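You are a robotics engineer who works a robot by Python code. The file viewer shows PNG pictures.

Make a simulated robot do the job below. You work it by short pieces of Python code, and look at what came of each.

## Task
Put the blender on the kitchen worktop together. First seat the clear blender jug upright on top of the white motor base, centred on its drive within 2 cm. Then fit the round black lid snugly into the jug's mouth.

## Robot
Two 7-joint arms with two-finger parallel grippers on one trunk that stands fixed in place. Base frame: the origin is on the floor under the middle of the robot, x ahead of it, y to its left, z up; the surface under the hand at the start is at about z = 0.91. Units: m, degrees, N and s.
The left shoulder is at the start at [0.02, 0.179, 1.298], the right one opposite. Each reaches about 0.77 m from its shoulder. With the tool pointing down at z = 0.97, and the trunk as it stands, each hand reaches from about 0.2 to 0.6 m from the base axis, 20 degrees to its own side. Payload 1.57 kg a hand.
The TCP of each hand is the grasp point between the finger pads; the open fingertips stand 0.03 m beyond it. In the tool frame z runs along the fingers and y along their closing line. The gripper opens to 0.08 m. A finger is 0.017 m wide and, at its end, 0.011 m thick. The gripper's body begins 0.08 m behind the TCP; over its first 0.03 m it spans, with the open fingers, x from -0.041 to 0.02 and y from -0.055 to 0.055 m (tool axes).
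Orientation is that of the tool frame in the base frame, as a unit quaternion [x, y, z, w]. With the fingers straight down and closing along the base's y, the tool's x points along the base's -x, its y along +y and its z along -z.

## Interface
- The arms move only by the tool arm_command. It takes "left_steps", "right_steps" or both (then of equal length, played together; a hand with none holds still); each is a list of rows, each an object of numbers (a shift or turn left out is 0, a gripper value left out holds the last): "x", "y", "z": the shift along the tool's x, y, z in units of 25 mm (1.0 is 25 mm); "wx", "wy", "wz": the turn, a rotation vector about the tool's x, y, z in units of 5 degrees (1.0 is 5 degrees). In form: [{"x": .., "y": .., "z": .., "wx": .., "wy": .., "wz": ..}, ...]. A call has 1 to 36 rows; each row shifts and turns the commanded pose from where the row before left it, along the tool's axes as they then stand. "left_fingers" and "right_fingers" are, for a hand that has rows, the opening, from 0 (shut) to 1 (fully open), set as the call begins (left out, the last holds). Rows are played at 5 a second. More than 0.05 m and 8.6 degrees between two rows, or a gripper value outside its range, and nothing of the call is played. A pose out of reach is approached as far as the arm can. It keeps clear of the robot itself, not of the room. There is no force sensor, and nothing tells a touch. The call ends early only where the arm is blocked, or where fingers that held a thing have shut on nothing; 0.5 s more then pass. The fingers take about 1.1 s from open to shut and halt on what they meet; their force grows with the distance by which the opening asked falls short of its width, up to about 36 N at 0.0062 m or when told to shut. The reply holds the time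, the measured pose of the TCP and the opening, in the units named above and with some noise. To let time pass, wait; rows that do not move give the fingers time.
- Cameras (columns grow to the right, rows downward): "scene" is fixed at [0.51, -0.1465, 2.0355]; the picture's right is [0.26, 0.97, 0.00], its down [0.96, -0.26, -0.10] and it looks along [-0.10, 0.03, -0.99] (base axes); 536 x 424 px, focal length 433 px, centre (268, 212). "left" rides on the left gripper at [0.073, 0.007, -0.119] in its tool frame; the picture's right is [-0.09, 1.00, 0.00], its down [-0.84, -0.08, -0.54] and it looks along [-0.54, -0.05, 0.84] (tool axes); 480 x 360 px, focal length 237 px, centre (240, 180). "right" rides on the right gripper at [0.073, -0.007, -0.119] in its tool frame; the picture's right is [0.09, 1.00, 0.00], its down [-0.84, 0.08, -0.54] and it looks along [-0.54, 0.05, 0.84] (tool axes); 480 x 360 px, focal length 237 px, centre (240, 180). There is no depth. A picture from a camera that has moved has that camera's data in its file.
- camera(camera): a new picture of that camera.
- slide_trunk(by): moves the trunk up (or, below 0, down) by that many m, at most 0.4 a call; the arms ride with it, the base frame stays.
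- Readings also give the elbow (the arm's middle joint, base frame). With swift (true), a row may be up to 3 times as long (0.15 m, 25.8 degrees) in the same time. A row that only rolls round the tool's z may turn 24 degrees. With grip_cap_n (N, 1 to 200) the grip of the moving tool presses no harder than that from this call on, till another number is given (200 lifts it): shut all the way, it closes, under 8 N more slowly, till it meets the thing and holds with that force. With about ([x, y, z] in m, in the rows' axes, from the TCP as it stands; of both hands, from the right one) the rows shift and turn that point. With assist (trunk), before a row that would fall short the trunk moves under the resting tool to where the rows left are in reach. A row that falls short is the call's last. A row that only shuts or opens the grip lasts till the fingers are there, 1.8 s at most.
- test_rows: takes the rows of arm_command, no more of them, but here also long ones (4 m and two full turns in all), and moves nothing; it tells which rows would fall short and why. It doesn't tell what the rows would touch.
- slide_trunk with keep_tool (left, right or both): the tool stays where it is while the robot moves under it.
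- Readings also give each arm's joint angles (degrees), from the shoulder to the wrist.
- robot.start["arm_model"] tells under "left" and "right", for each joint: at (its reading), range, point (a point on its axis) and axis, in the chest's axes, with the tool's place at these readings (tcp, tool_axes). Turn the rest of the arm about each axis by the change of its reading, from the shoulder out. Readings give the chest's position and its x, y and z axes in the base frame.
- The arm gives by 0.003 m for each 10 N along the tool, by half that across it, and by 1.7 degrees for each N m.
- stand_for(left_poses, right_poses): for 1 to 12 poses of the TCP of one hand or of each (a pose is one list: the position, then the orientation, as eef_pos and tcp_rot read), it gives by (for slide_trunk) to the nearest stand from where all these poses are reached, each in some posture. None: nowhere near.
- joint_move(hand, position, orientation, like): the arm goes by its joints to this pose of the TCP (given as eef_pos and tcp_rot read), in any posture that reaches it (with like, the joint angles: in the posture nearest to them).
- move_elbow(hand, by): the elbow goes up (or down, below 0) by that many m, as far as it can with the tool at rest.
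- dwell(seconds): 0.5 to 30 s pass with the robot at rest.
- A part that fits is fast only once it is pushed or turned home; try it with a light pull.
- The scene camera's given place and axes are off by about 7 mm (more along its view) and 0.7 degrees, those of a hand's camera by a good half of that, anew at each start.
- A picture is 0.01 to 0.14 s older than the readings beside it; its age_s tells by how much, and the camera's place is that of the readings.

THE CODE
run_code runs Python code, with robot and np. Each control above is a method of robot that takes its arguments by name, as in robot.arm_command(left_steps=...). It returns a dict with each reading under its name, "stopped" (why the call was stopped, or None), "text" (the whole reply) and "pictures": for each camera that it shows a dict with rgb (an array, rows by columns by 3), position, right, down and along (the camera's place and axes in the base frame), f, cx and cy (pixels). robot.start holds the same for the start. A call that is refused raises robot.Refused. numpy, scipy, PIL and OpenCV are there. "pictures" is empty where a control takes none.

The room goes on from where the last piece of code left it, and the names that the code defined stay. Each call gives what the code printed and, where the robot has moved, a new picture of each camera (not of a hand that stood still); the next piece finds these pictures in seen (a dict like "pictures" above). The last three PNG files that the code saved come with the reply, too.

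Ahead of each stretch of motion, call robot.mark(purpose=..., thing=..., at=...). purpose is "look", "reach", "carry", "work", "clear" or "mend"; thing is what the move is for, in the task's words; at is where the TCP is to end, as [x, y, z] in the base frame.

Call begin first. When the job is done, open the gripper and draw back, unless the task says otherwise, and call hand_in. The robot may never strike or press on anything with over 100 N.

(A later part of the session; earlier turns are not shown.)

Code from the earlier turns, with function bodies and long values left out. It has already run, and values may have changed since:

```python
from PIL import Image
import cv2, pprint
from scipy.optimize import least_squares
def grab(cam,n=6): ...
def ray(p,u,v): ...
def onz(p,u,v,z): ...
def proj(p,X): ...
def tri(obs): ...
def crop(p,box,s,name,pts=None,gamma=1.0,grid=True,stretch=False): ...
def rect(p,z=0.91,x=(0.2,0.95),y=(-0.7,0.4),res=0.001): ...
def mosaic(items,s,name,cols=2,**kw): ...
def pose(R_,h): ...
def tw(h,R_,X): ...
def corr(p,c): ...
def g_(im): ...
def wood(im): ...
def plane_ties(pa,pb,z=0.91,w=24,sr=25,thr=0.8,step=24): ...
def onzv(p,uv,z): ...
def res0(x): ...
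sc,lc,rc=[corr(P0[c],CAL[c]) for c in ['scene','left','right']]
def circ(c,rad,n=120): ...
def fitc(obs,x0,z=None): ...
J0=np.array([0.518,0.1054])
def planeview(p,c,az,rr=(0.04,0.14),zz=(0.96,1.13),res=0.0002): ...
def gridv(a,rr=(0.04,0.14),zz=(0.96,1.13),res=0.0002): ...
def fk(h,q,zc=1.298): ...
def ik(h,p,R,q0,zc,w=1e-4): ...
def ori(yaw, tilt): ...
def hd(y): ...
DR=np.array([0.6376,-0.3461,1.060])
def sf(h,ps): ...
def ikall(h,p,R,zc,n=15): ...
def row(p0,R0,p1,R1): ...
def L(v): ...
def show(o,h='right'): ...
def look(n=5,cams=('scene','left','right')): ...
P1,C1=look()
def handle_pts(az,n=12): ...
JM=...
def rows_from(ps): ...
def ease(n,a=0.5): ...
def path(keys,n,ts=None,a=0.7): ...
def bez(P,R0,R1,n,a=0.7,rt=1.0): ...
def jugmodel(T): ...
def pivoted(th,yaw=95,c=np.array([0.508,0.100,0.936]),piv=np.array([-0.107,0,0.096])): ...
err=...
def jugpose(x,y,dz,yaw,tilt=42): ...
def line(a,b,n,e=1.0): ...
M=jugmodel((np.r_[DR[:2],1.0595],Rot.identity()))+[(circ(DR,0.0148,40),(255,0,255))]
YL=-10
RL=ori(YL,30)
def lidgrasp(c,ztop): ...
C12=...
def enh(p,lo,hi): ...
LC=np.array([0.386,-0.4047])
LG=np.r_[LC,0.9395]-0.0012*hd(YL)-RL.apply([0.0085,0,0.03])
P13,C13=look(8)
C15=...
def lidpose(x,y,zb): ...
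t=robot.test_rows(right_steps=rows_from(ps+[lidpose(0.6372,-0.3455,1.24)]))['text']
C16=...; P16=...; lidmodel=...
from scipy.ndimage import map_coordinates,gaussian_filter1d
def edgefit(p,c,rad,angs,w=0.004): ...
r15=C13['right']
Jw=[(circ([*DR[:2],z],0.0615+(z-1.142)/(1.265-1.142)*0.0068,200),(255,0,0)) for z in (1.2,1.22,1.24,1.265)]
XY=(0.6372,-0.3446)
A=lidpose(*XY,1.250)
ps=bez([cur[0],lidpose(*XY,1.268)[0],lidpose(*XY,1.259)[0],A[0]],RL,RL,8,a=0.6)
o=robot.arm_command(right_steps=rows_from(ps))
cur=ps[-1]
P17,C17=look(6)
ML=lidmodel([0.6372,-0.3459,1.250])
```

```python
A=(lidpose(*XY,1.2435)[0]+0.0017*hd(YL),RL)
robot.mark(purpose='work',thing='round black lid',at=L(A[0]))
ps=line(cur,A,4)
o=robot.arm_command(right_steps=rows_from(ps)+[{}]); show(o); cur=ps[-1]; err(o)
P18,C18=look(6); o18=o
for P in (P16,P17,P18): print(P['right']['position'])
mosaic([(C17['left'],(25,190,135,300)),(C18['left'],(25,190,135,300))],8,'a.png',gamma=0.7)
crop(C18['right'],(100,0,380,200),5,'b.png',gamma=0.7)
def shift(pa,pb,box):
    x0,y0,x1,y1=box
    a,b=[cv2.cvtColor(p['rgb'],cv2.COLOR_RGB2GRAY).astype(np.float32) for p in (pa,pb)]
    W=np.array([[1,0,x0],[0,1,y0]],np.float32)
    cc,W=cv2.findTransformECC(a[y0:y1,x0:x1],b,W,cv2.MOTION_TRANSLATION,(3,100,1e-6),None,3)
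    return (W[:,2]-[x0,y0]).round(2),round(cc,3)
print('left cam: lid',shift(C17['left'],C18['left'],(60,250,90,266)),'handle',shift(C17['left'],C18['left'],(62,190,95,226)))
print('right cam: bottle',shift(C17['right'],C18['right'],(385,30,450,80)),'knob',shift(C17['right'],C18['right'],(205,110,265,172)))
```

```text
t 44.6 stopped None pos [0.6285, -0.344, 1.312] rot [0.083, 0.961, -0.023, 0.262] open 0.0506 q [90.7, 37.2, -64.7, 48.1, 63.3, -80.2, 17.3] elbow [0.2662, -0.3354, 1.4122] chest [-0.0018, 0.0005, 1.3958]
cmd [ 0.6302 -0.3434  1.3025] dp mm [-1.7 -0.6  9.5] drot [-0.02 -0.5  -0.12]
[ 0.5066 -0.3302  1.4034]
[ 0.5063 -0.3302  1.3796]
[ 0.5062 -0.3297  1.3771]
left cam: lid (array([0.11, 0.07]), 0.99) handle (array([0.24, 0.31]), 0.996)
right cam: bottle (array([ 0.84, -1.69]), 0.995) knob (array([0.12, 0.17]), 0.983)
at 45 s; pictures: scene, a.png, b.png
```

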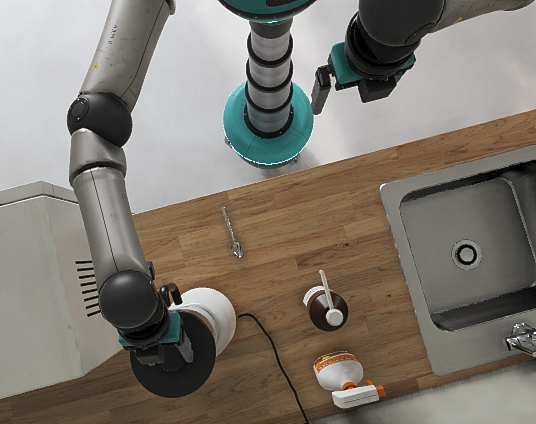

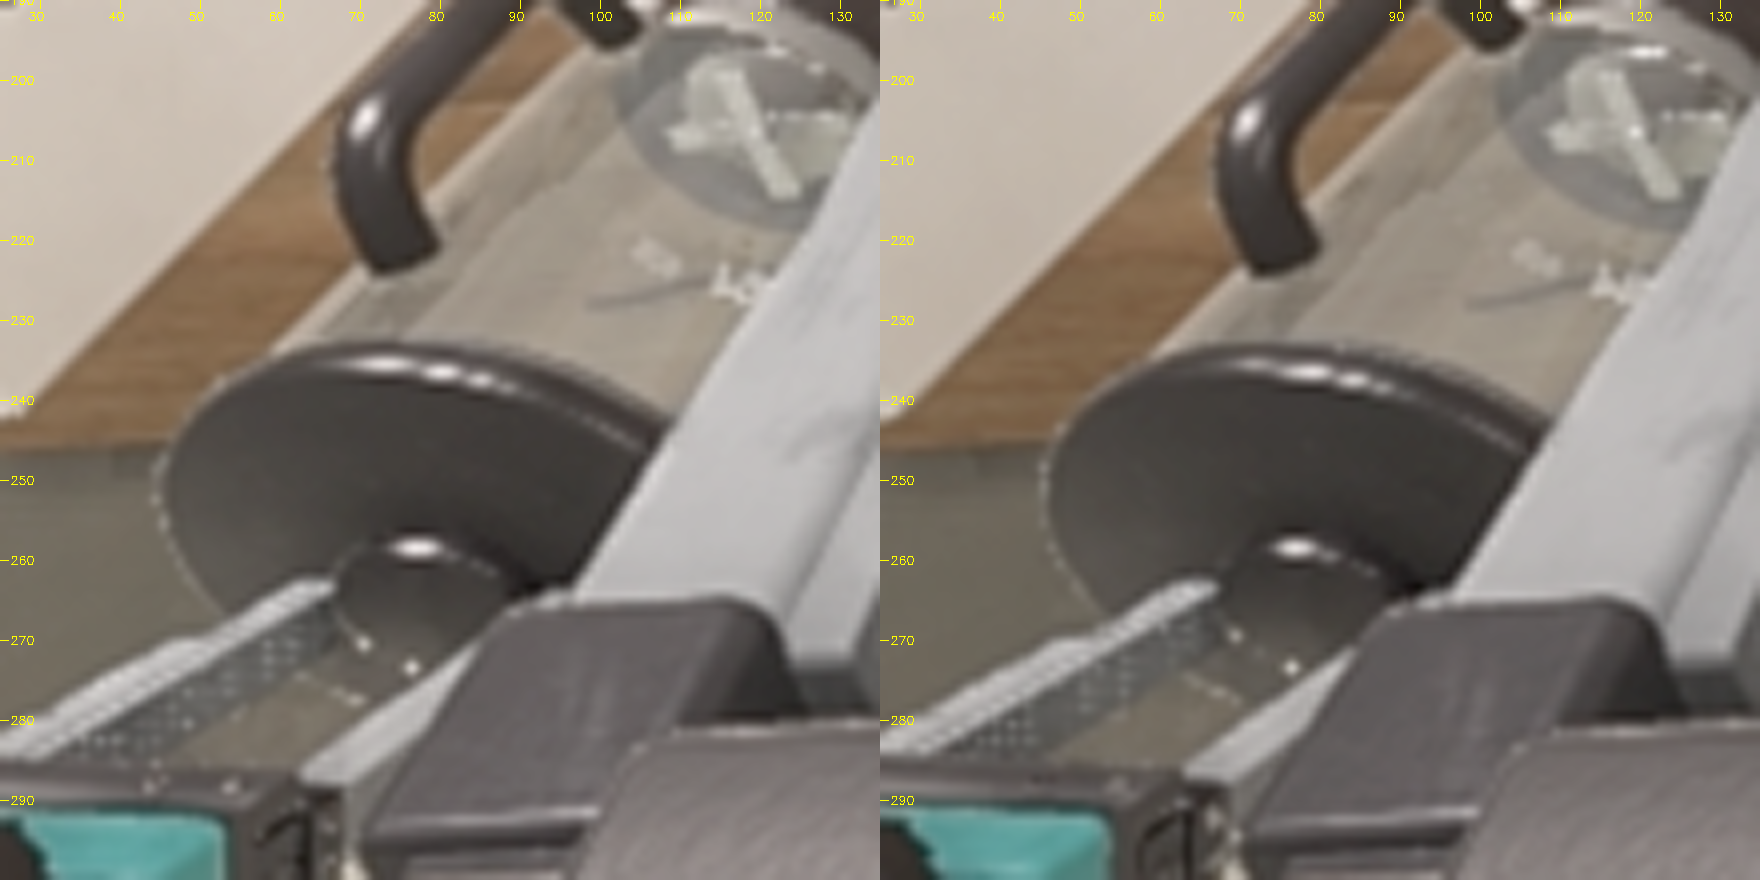

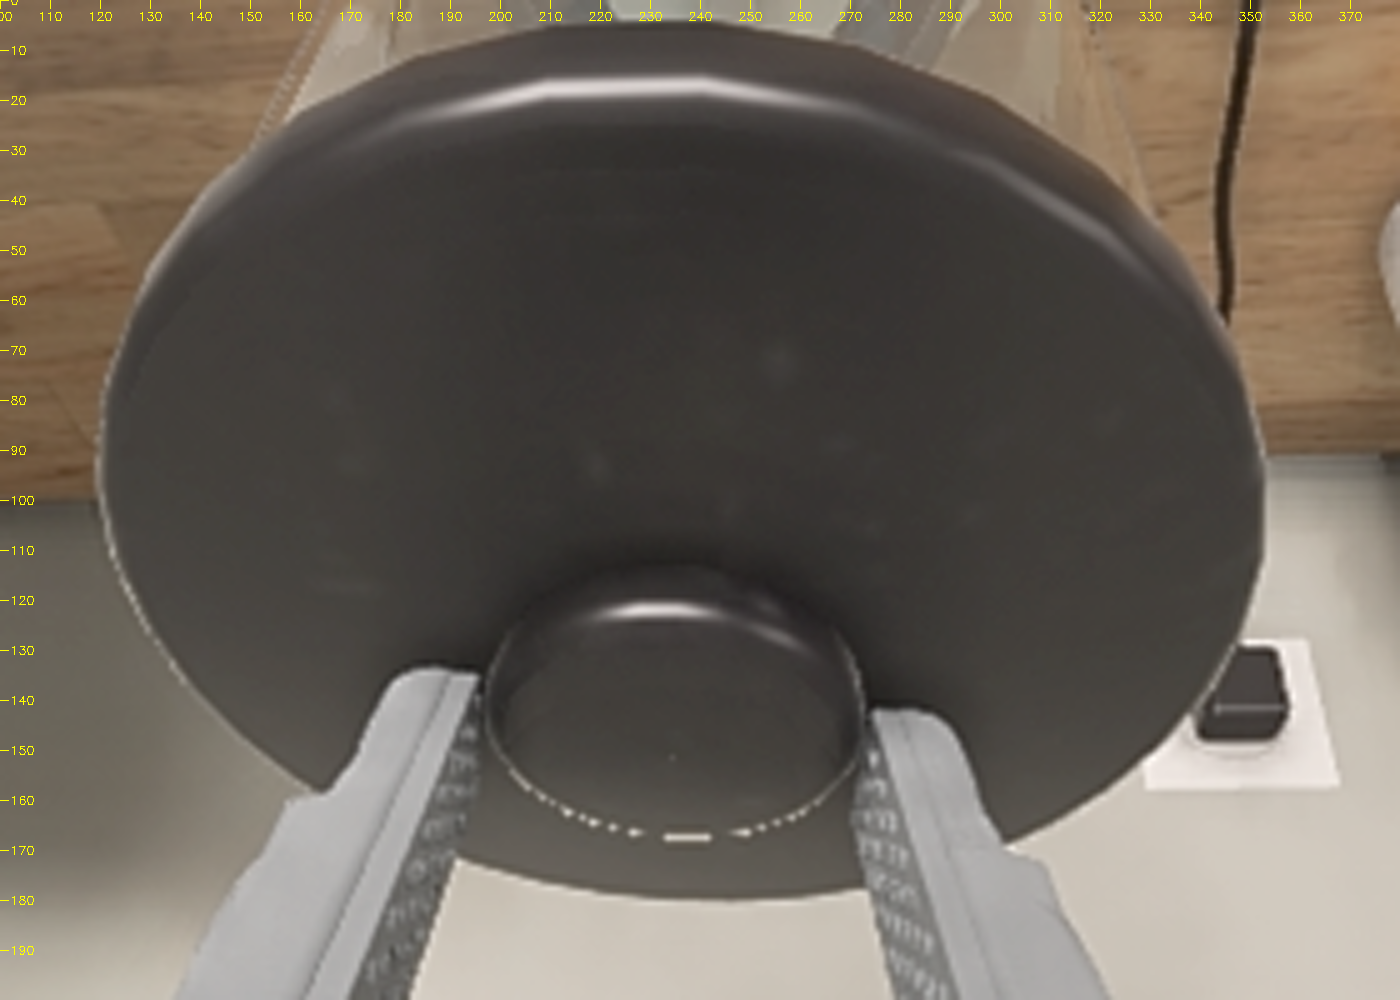

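```python
A=lidpose(*XY,1.252)
B=lidpose(*XY,1.2565)
robot.mark(purpose='work',thing='round black lid',at=L(B[0]))
ps=line(cur,A,3)
o=robot.arm_command(right_steps=rows_from(ps)); show(o); cur=ps[-1]; err(o)
P19,C19=look(4); o19=o
ps=line(cur,B,4)
o=robot.arm_command(right_steps=[{},{}]+rows_from(ps),right_fingers=0,grip_cap_n=2); show(o); cur=ps[-1]; err(o)
P20,C20=look(4); o20=o
print('left cam: lid',shift(C19['left'],C20['left'],(42,230,100,255)),'handle',shift(C19['left'],C20['left'],(62,190,95,226)),'spoon',shift(C19['left'],C20['left'],(145,80,185,140)))
print('right cam: bottle',shift(C19['right'],C20['right'],(385,30,450,80)),'knob',shift(C19['right'],C20['right'],(205,110,265,172)))
mosaic([(C19['left'],(25,160,155,300)),(C20['left'],(25,160,155,300))],6,'a.png',gamma=0.7)
mosaic([(C19['right'],(100,0,380,200)),(C20['right'],(100,0,380,200))],3,'b.png',gamma=0.7)
```

```text
t 45.4 stopped None pos [0.6286, -0.3441, 1.3121] rot [0.084, 0.962, -0.025, 0.26] open 0.0506 q [90.9, 37.1, -64.6, 48.1, 63.3, -80.6, 17.2] elbow [0.2662, -0.3354, 1.4122] chest [-0.0003, 0.0003, 1.3956]
cmd [ 0.6285 -0.3431  1.311 ] dp mm [ 0.1 -1.   1.1] drot [ 0.24 -0.27 -0.08]
t 46.8 stopped None pos [0.6283, -0.3439, 1.3143] rot [0.083, 0.963, -0.023, 0.255] open 0.0516 q [91.5, 36.6, -64.6, 46.9, 63.5, -81.3, 16.5] elbow [0.268, -0.3326, 1.4152] chest [-0.0, -0.0, 1.3957]
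cmd [ 0.6285 -0.3431  1.3155] dp mm [-0.2 -0.8 -1.2] drot [ 0.04  0.33 -0.16]
left cam: lid (array([-0.95,  0.9 ]), 0.996) handle (array([-0.01, -0.06]), 0.998) spoon (array([-0.11, -0.17]), 0.966)
right cam: bottle (array([-1.66,  1.6 ]), 0.989) knob (array([-0.12, -0.13]), 0.984)
at 47 s; pictures: scene, a.png, b.png
```

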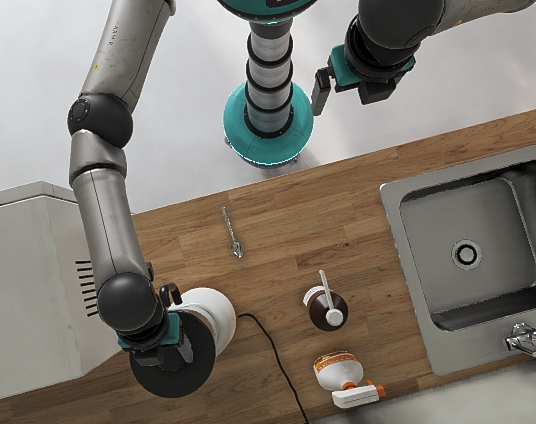

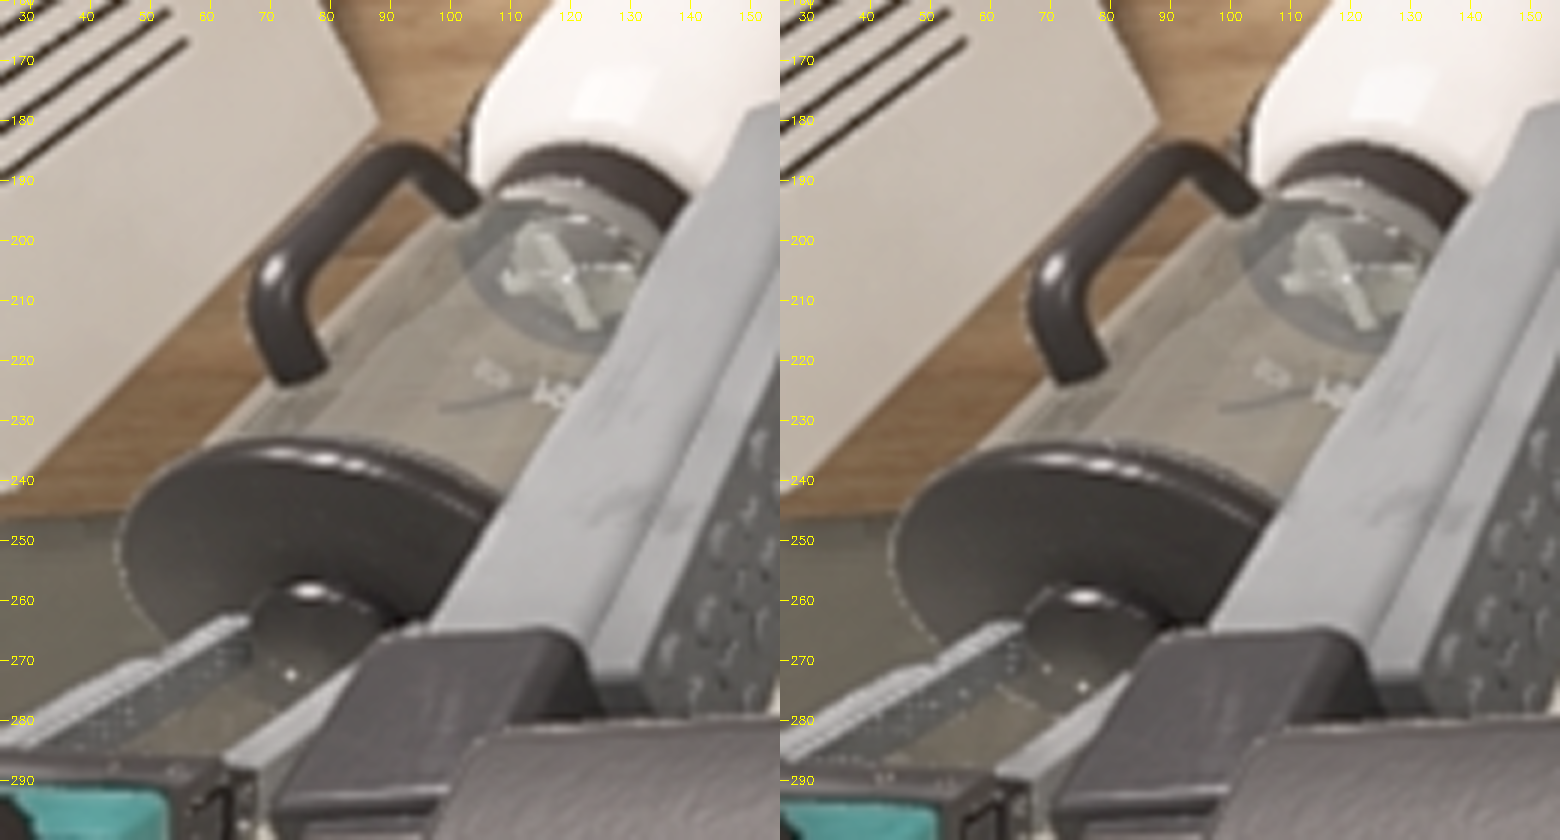

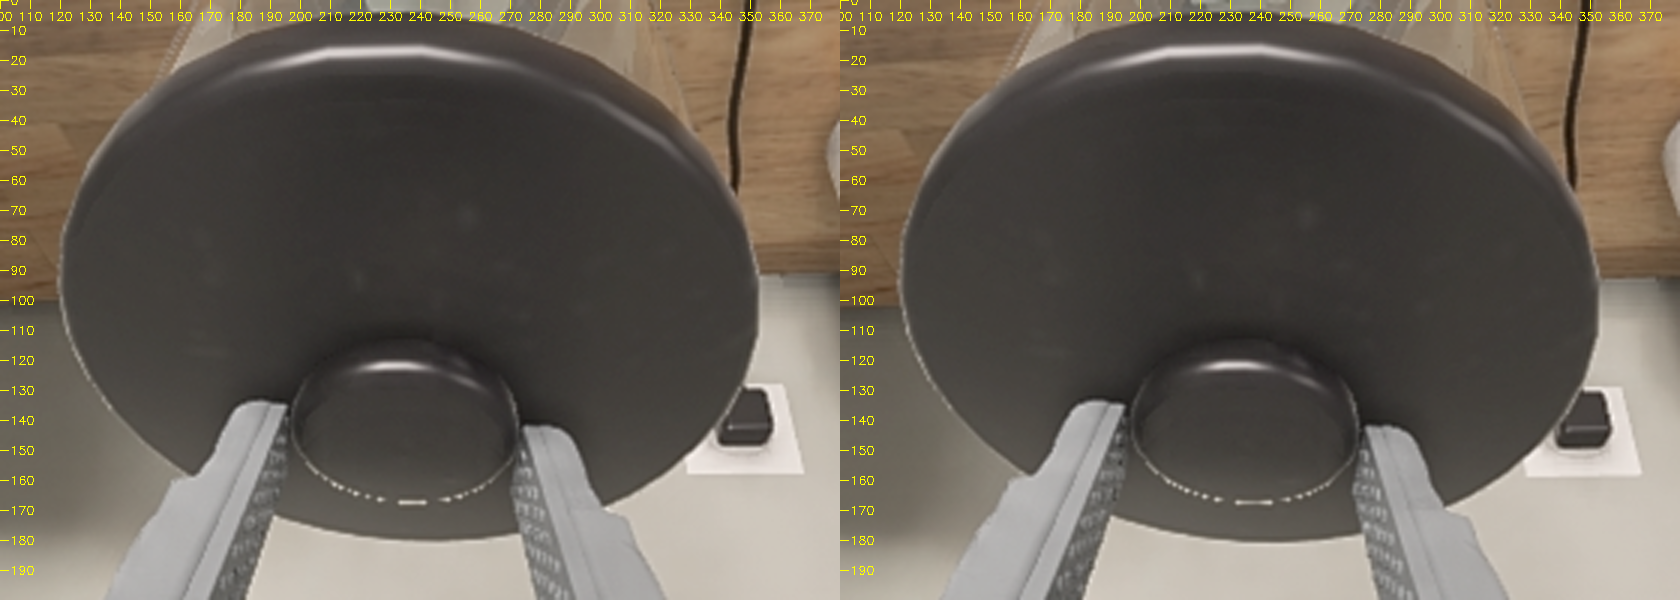

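```python
def edges(p,c,rad,angs,w=0.004):
    g=p['rgb'].astype(float).mean(2); rr=np.linspace(rad-w,rad+w,161); E=[]
    for a in angs:
        prof=0
        for da in (-3,-2,-1,0,1,2,3):
            uv=proj(p,np.array(c)+np.outer(rr,hd(a+da)))-0.5
            prof=prof+map_coordinates(g,[uv[:,1],uv[:,0]],order=3)/7
        i=gaussian_filter1d(prof,8,order=1).argmax(); E.append(proj(p,np.array(c)+rr[i]*hd(a))[0])
    return np.array(E)
def shiftA(pa,pb,box,d0=(0,0)):
    x0,y0,x1,y1=box
    a,b=[np.minimum(cv2.cvtColor(p['rgb'],cv2.COLOR_RGB2GRAY),170).astype(np.float32) for p in (pa,pb)]
    W=np.array([[1,0,x0+d0[0]],[0,1,y0+d0[1]]],np.float32)
    cc,W=cv2.findTransformECC(a[y0:y1,x0:x1],b,W,cv2.MOTION_TRANSLATION,(3,100,1e-6),None,3)
    return W[:,2]-[x0,y0]
Xf=onz(C18['left'],64,265,1.285)
for n,C,P,zb,zc in [(16,C16,P16,1.277,1.277),(17,C17,P17,1.252,1.25),(18,C18,P18,1.252,1.2435),(19,C19,P19,1.252,1.252),(20,C20,P20,1.255,1.2565)]:
    E=edges(C['scene'],[0.6372,-0.346,zb+0.0195],0.0735,np.arange(-100,150,6))
    f=fitc([(C['scene'],E)],[0.637,-0.346,zb+0.0195,0.0735],z=zb+0.0195)[0]
    uvs=proj(C['scene'],f[:3])[0]
    d0=(proj(C18['left'],Xf+[0,0,zb-1.252])-proj(C18['left'],Xf))[0]
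    dl=shiftA(C18['left'],C['left'],(52,257,76,273),d0)-shiftA(C18['left'],C['left'],(62,190,95,226))
    if n==16: ref={}
    ref[n]=(uvs,dl,f,zc,P['right']['position'])
Xs=ref[18][2][:3]
for n,(uvs,dl,f,zc,cp) in ref.items():
    g=least_squares(lambda d:np.r_[proj(sc,Xs+d)[0]-uvs,(proj(C18['left'],Xf+d)-proj(C18['left'],Xf))[0]-dl],np.zeros(3))
    print(n,'cmd',zc,'lid shift from pressed, mm',(g.x*1000).round(2),g.fun.round(2),'r',f[3].round(4),'cam',cp)
mosaic([(C16['left'],(50,225,115,262)),(C18['left'],(50,222,115,259)),(C15['left'],(50,222,115,259)),(C20['left'],(50,222,115,259))],13,'a.png',gamma=0.6)
mosaic([(C['right'],(140,0,340,45)) for C in (C17,C18,C19,C20)],7,'b.png',cols=1,gamma=0.7)
print([onz(C13['right'],u,v,0.928) for u,v in [(122.7,91),(356.3,99)]])
```

```text
16 cmd 1.277 lid shift from pressed, mm [ 0.36 -1.34 24.62] [-0.01 -0.01  0.01  0.01] r 0.0738 cam [ 0.5066 -0.3302  1.4034]
17 cmd 1.25 lid shift from pressed, mm [-0.18  0.13  0.42] [ 0.05  0.03 -0.05 -0.03] r 0.0738 cam [ 0.5063 -0.3302  1.3796]
18 cmd 1.2435 lid shift from pressed, mm [-0.04  0.01  0.11] [-0.01 -0.01  0.01  0.01] r 0.0738 cam [ 0.5062 -0.3297  1.3771]
19 cmd 1.252 lid shift from pressed, mm [ 0.03 -0.03  0.21] [-0. -0.  0.  0.] r 0.0738 cam [ 0.5063 -0.3292  1.3783]
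20 cmd 1.2565 lid shift from pressed, mm [-0.73 -0.05  3.74] [-0.1  -0.06  0.11  0.07] r 0.0737 cam [ 0.5063 -0.3308  1.3822]
[array([ 0.3535, -0.4713,  0.928 ]), array([ 0.3661, -0.3344,  0.928 ])]
at 47 s; pictures: a.png, b.png
```

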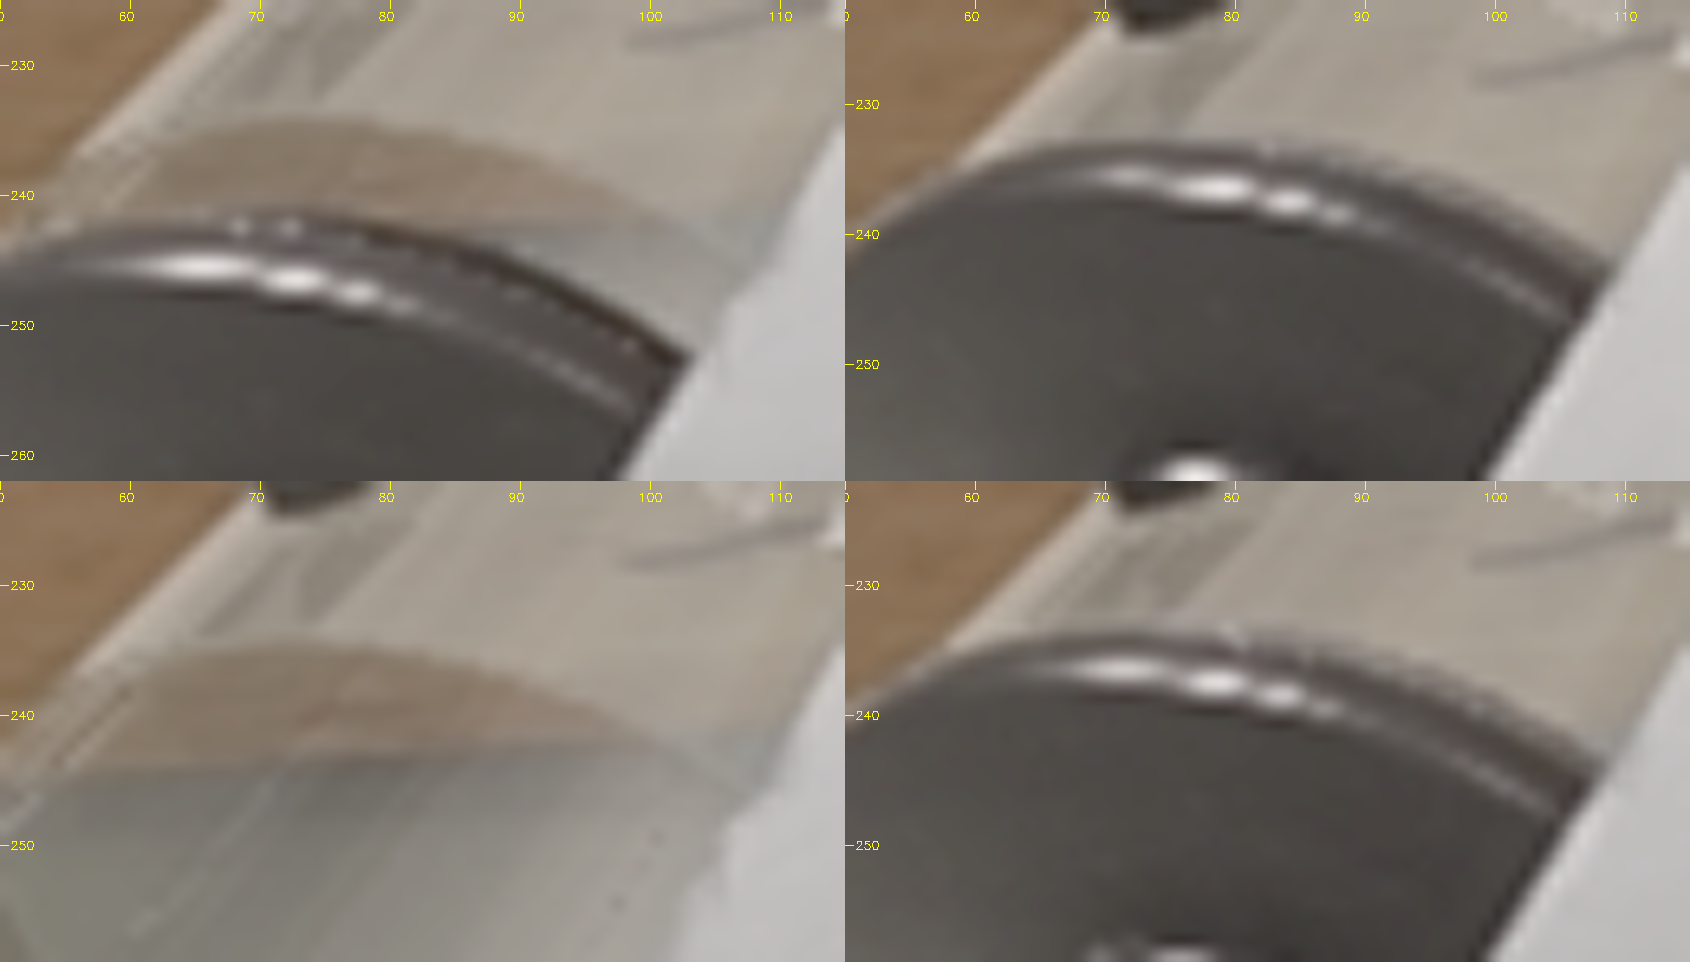

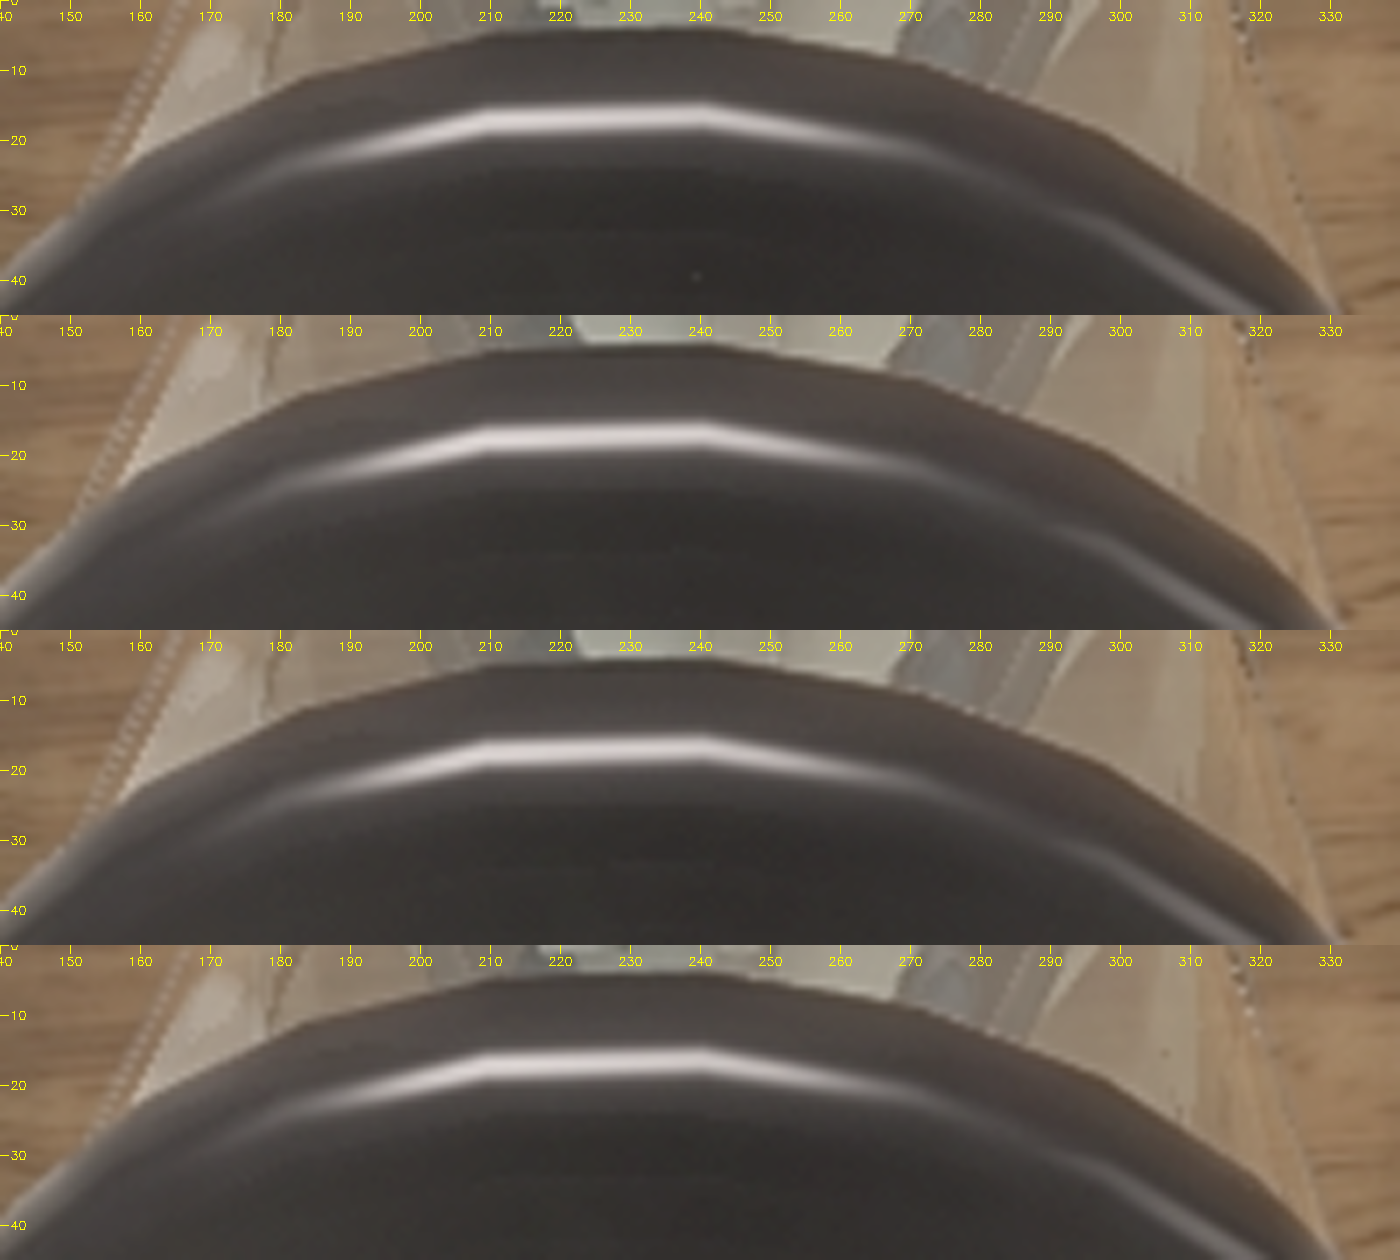

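```python
def prof(p,rad=0.0683,c=(0.6370,-0.3460),off=(0,0),angs=np.arange(118,152,1.0)):
    zs=np.arange(1.245,1.31,0.0002); g=p['rgb'].astype(float).mean(2); out=0
    for a in angs:
        uv=proj(C18['left'],np.r_[c,0]+rad*hd(a)+np.outer(zs,[0,0,1]))-0.5+off
        out=out+map_coordinates(g,[uv[:,1],uv[:,0]],order=3)/len(angs)
    return zs,out
img=np.full((800,1400,3),255,np.uint8)
for z in np.arange(1.245,1.31,0.005):
    u=int((z-1.245)*21000); cv2.line(img,(u,0),(u,800),(200,200,200),1); cv2.putText(img,'%.3f'%z,(u+2,15),0,0.5,(0,0,0),1)
for C,col in [(C15,(0,0,0)),(C16,(255,0,0)),(C18,(0,160,0)),(C19,(0,200,200)),(C20,(0,0,255))]:
    off=shiftA(C18['left'],C['left'],(62,190,95,226))+[-1.8,0]
    zs,g=prof(C['left'],off=off)
    cv2.polylines(img,[np.stack([(zs-1.245)*21000,790-g*4.5],1).astype(np.int32)],False,col,2)
Image.fromarray(img).save('a.png')
d=C18['left']['position']-(np.array([0.637,-0.346,1.265])+0.0683*hd(135)); print('elev',np.degrees(np.arctan2(d[2],np.hypot(*d[:2]))),np.degrees(np.arctan2(d[1],d[0])))
for n in ref: print(n,ref[n][2])
dif=dict(C15['scene']); dif['rgb']=np.clip(128+5*((C15['scene']['rgb'].astype(float)+C12['scene']['rgb'])/2-sc['rgb']),0,255).astype(np.uint8)
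crop(dif,(125,300,225,402),11,'b.png',[(circ([0.6371,-0.3459,1.265],0.0683,60),(255,0,0))])
crop(C1['right'],(165,180,290,230),12,'c.png',JM[:1],stretch=True,gamma=2.0)
```

```text
elev 36.12198322759545 135.9783274454999
16 [ 0.6371 -0.3467  1.2965  0.0738]
17 [ 0.6366 -0.3455  1.2715  0.0738]
18 [ 0.6368 -0.3455  1.2715  0.0738]
19 [ 0.6369 -0.3456  1.2715  0.0738]
20 [ 0.6363 -0.3456  1.2745  0.0737]
at 47 s; pictures: a.png, b.png, c.png
```

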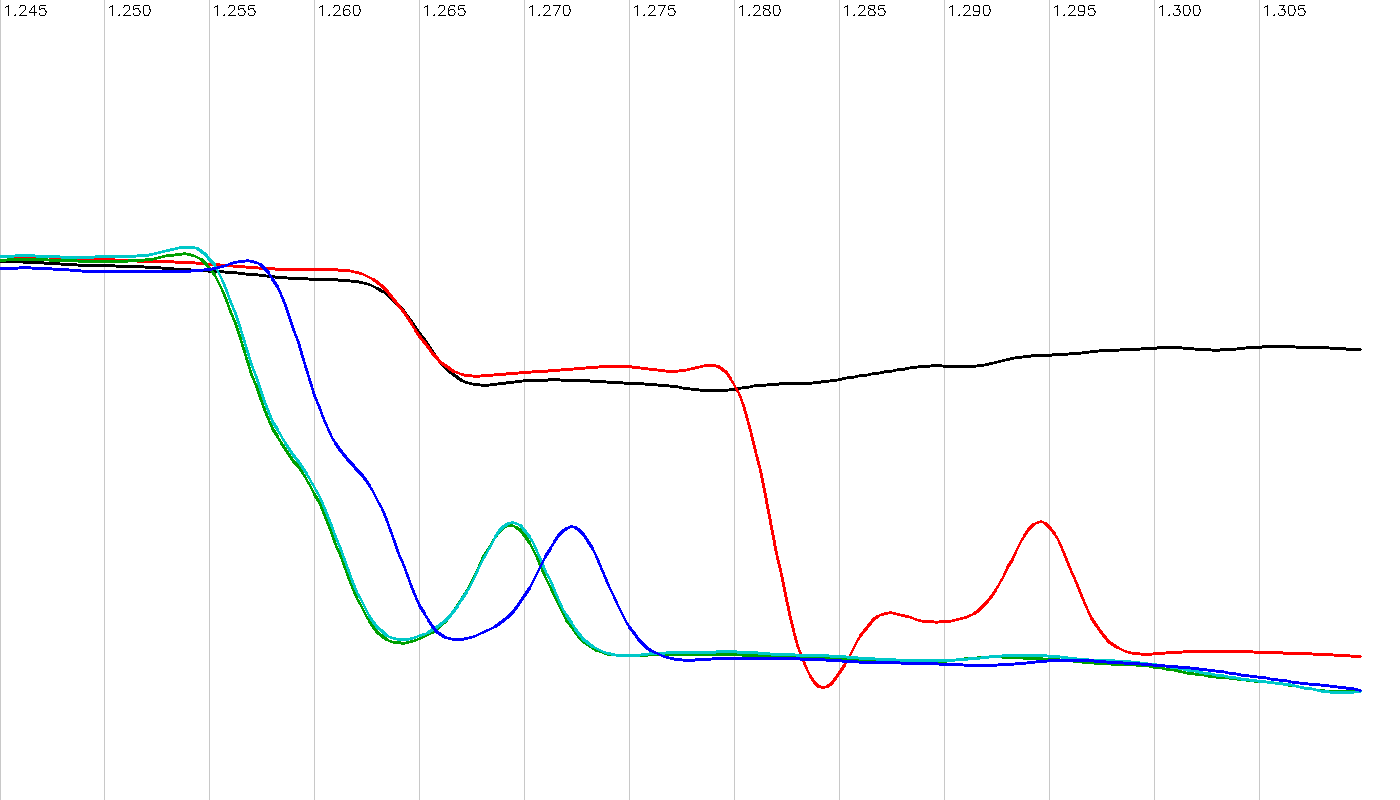

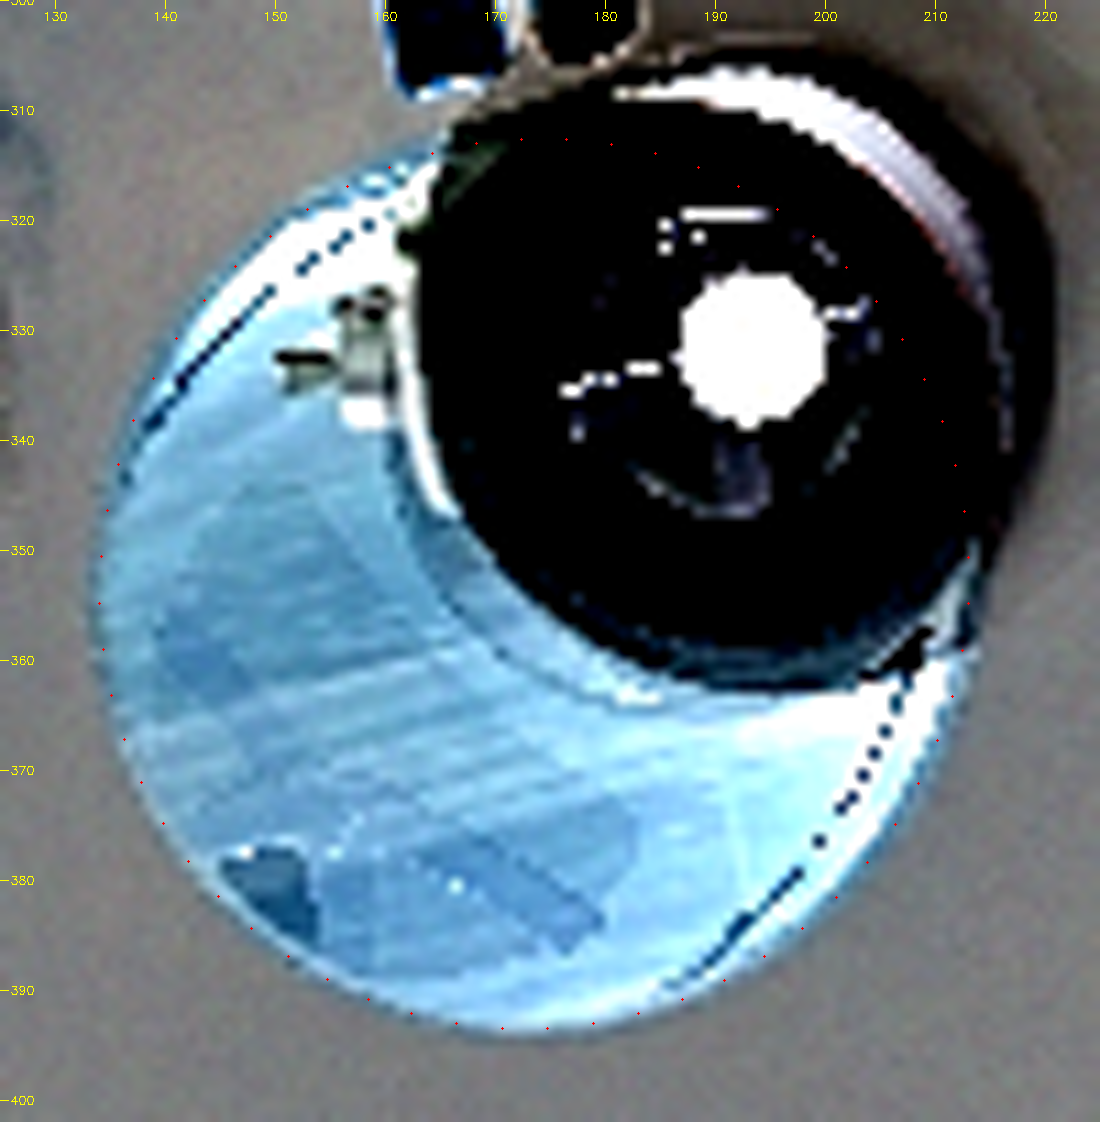

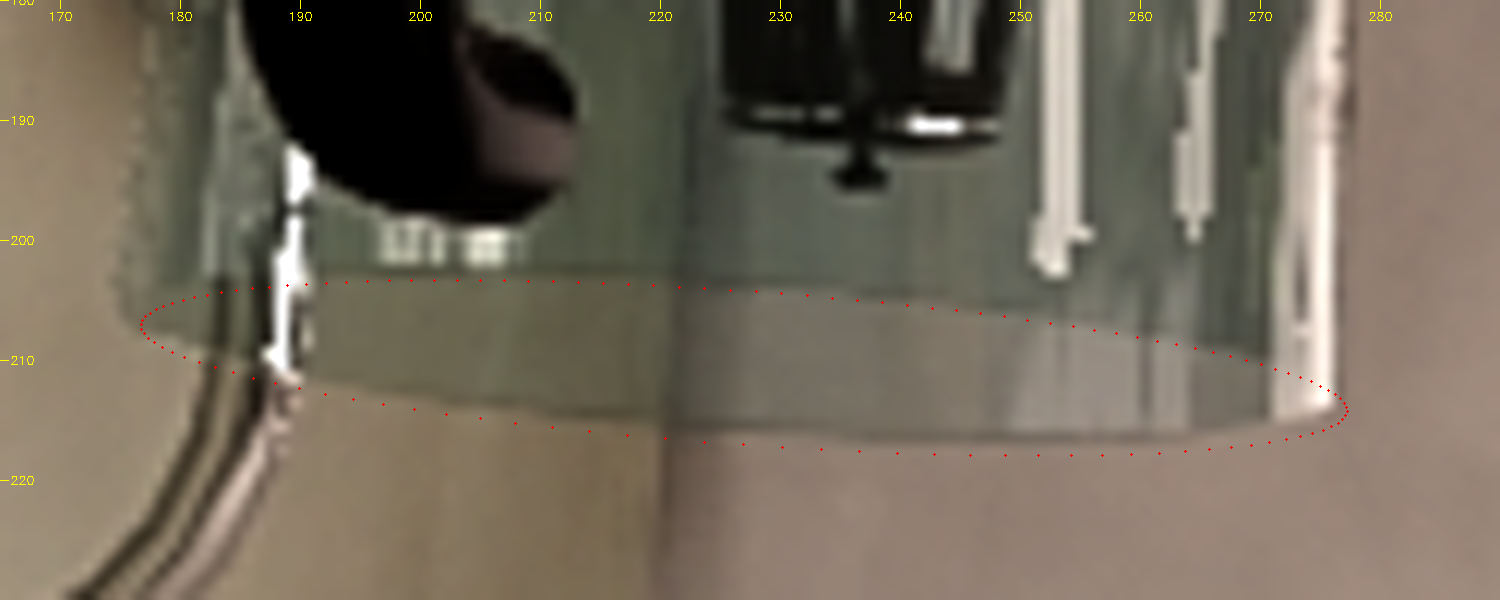

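```python
XY=(0.6373,-0.3449)
UP=lidpose(*XY,1.288); HOME=lidpose(*XY,1.2524); PR=(lidpose(*XY,1.2398)[0]+0.003*hd(YL),RL)
robot.mark(purpose='mend',thing='round black lid',at=L(UP[0]))
ps=line(cur,UP,5)
o=robot.arm_command(right_steps=[{},{}]+rows_from(ps),right_fingers=0,grip_cap_n=200); show(o); cur=ps[-1]; err(o)
P21,C21=look(3); o21=o
dk=shift(C16['right'],C21['right'],(205,110,265,172))[0]; dn=shift(C16['right'],C21['right'],(175,10,290,45))[0]; dh=shift(C15['scene'],C21['scene'],(174,284,200,305))[0]
print('lid in hand',dk,dn,'jug',dh,shiftA(C16['left'],C21['left'],(62,190,95,226)))
if max(abs(np.r_[dk,dn]))<2.0 and max(abs(dh))<0.6:
    robot.mark(purpose='work',thing='round black lid',at=L(HOME[0]))
    ps=path([cur,HOME,PR],12,a=0.8)
    o=robot.arm_command(right_steps=rows_from(ps)+[{},{},{}]); show(o); cur=ps[-1]; err(o)
    P22,C22=look(4); o22=o
    print('lid vs first press',shiftA(C18['left'],C22['left'],(42,230,100,255)),'handle',shiftA(C18['left'],C22['left'],(62,190,95,226)),'knob',shift(C18['right'],C22['right'],(205,110,265,172)))
    mosaic([(C21['left'],(25,160,155,300)),(C22['left'],(25,160,155,300))],6,'a.png',gamma=0.7)
```

```text
t 48.5 stopped None pos [0.6286, -0.3448, 1.3475] rot [0.084, 0.962, -0.025, 0.259] open 0.051 q [95.4, 34.5, -63.9, 42.9, 62.9, -83.6, 14.3] elbow [0.2743, -0.3225, 1.4366] chest [0.0001, 0.0001, 1.3957]
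cmd [ 0.6286 -0.3434  1.347 ] dp mm [ 0.  -1.4  0.5] drot [ 0.25 -0.16 -0.09]
lid in hand [-0.05  0.08] [-0.11  0.19] jug [ 0.07 -0.17] [-0.0323  0.0622]
t 51.6 stopped None pos [0.6297, -0.3424, 1.311] rot [0.083, 0.96, -0.024, 0.266] open 0.051 q [90.0, 37.0, -63.1, 48.3, 62.1, -80.1, 17.1] elbow [0.2677, -0.3361, 1.4074] chest [-0.0035, 0.0009, 1.3964]
cmd [ 0.6315 -0.3439  1.2988] dp mm [-1.8  1.5 12.2] drot [ 0.05 -0.98 -0.13]
lid vs first press [0.0749 0.4056] handle [0.0545 0.1357] knob (array([0.13, 0.27]), 0.962)
at 52 s; pictures: scene, right, a.png
```

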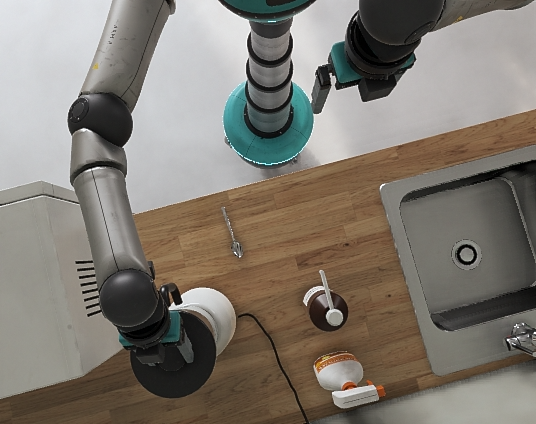

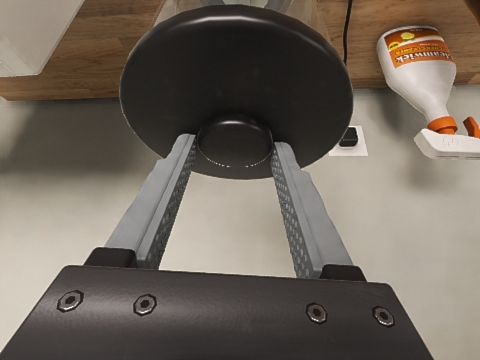

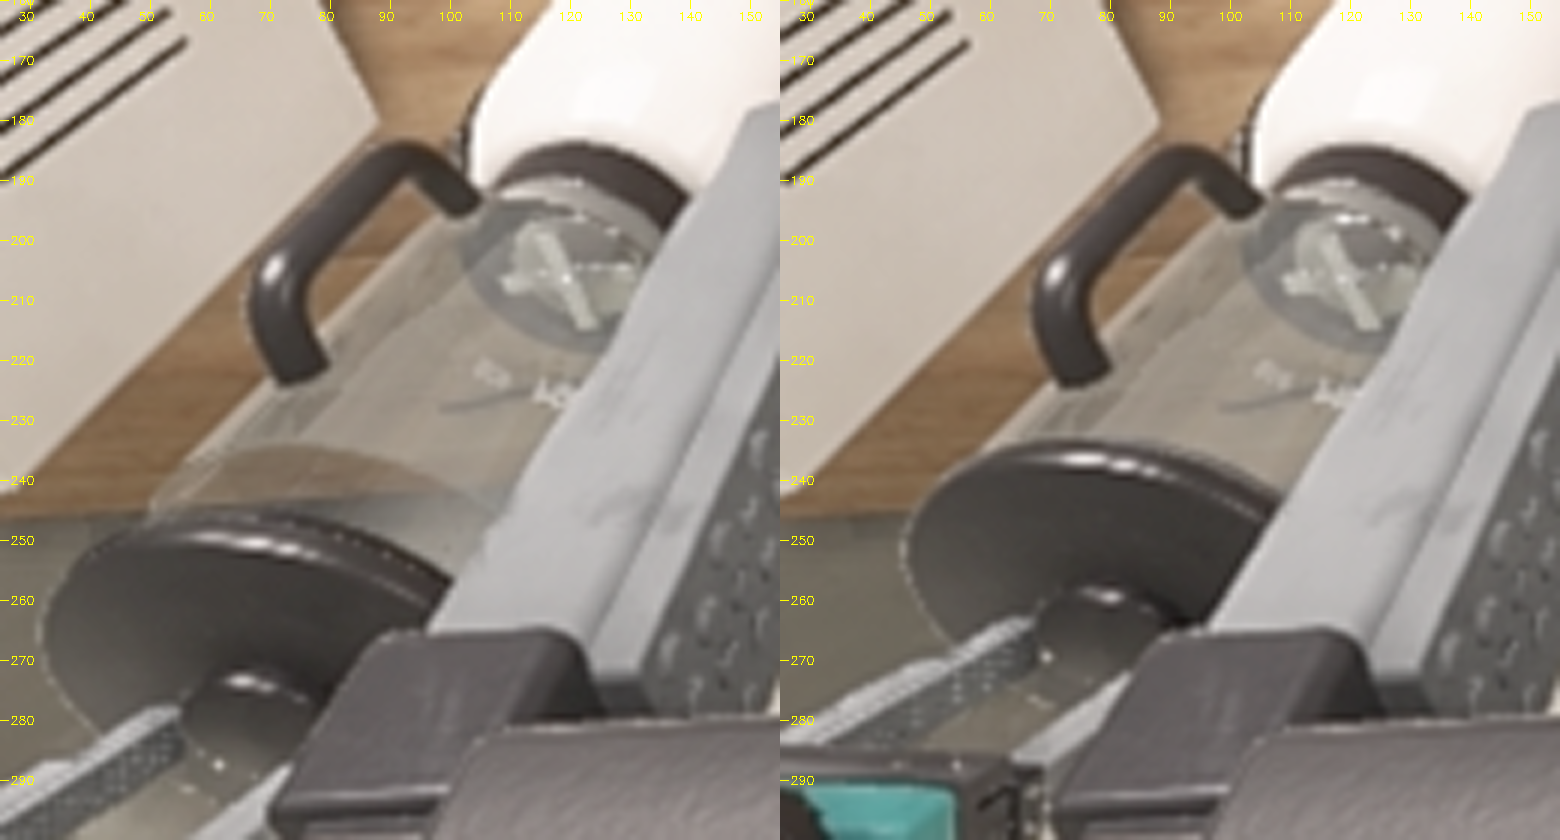

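```python
A=lidpose(XY[0]+0.0004,XY[1],1.2517)
B=lidpose(XY[0]+0.0004,XY[1],1.2555)
robot.mark(purpose='work',thing='round black lid',at=L(B[0]))
ps=line(cur,A,4)
o=robot.arm_command(right_steps=rows_from(ps)); show(o); cur=ps[-1]; err(o)
P23,C23=look(3); o23=o
ps=line(cur,B,4)
o=robot.arm_command(right_steps=[{},{},{}]+rows_from(ps),right_fingers=0,grip_cap_n=1); show(o); cur=ps[-1]; err(o)
P24,C24=look(3); o24=o
print('left cam: lid',shift(C23['left'],C24['left'],(42,230,100,255)),'handle',shift(C23['left'],C24['left'],(62,190,95,226)),'spoon',shift(C23['left'],C24['left'],(145,80,185,140)))
print('right cam: bottle',shift(C23['right'],C24['right'],(385,30,450,80)),'knob',shift(C23['right'],C24['right'],(205,110,265,172)))
mosaic([(C23['left'],(25,160,155,300)),(C24['left'],(25,160,155,300))],6,'a.png',gamma=0.7)
mosaic([(C23['right'],(100,0,380,200)),(C24['right'],(100,0,380,200))],3,'b.png',gamma=0.7)
```

```text
t 53.0 stopped None pos [0.6291, -0.3443, 1.3121] rot [0.083, 0.962, -0.023, 0.259] open 0.051 q [91.1, 37.1, -65.5, 47.8, 64.0, -80.1, 17.2] elbow [0.2691, -0.3361, 1.4143] chest [0.0011, -0.0001, 1.398]
cmd [ 0.629  -0.3434  1.3107] dp mm [ 0.1 -0.9  1.4] drot [ 0.   -0.14 -0.14]
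t 54.6 stopped None pos [0.6298, -0.3447, 1.3147] rot [0.083, 0.962, -0.022, 0.259] open 0.0515 q [91.4, 36.9, -65.3, 47.3, 64.0, -80.5, 16.8] elbow [0.2697, -0.335, 1.4174] chest [0.0011, -0.0002, 1.398]
cmd [ 0.629  -0.3434  1.3145] dp mm [ 0.8 -1.3  0.2] drot [-0.11 -0.13 -0.11]
left cam: lid (array([-0.82,  0.44]), 0.976) handle (array([ 0.01, -0.06]), 0.999) spoon (array([ 0.07, -0.09]), 0.978)
right cam: bottle (array([-1.26,  0.49]), 0.993) knob (array([-0.1 ,  0.07]), 0.978)
at 55 s; pictures: scene, a.png, b.png
```

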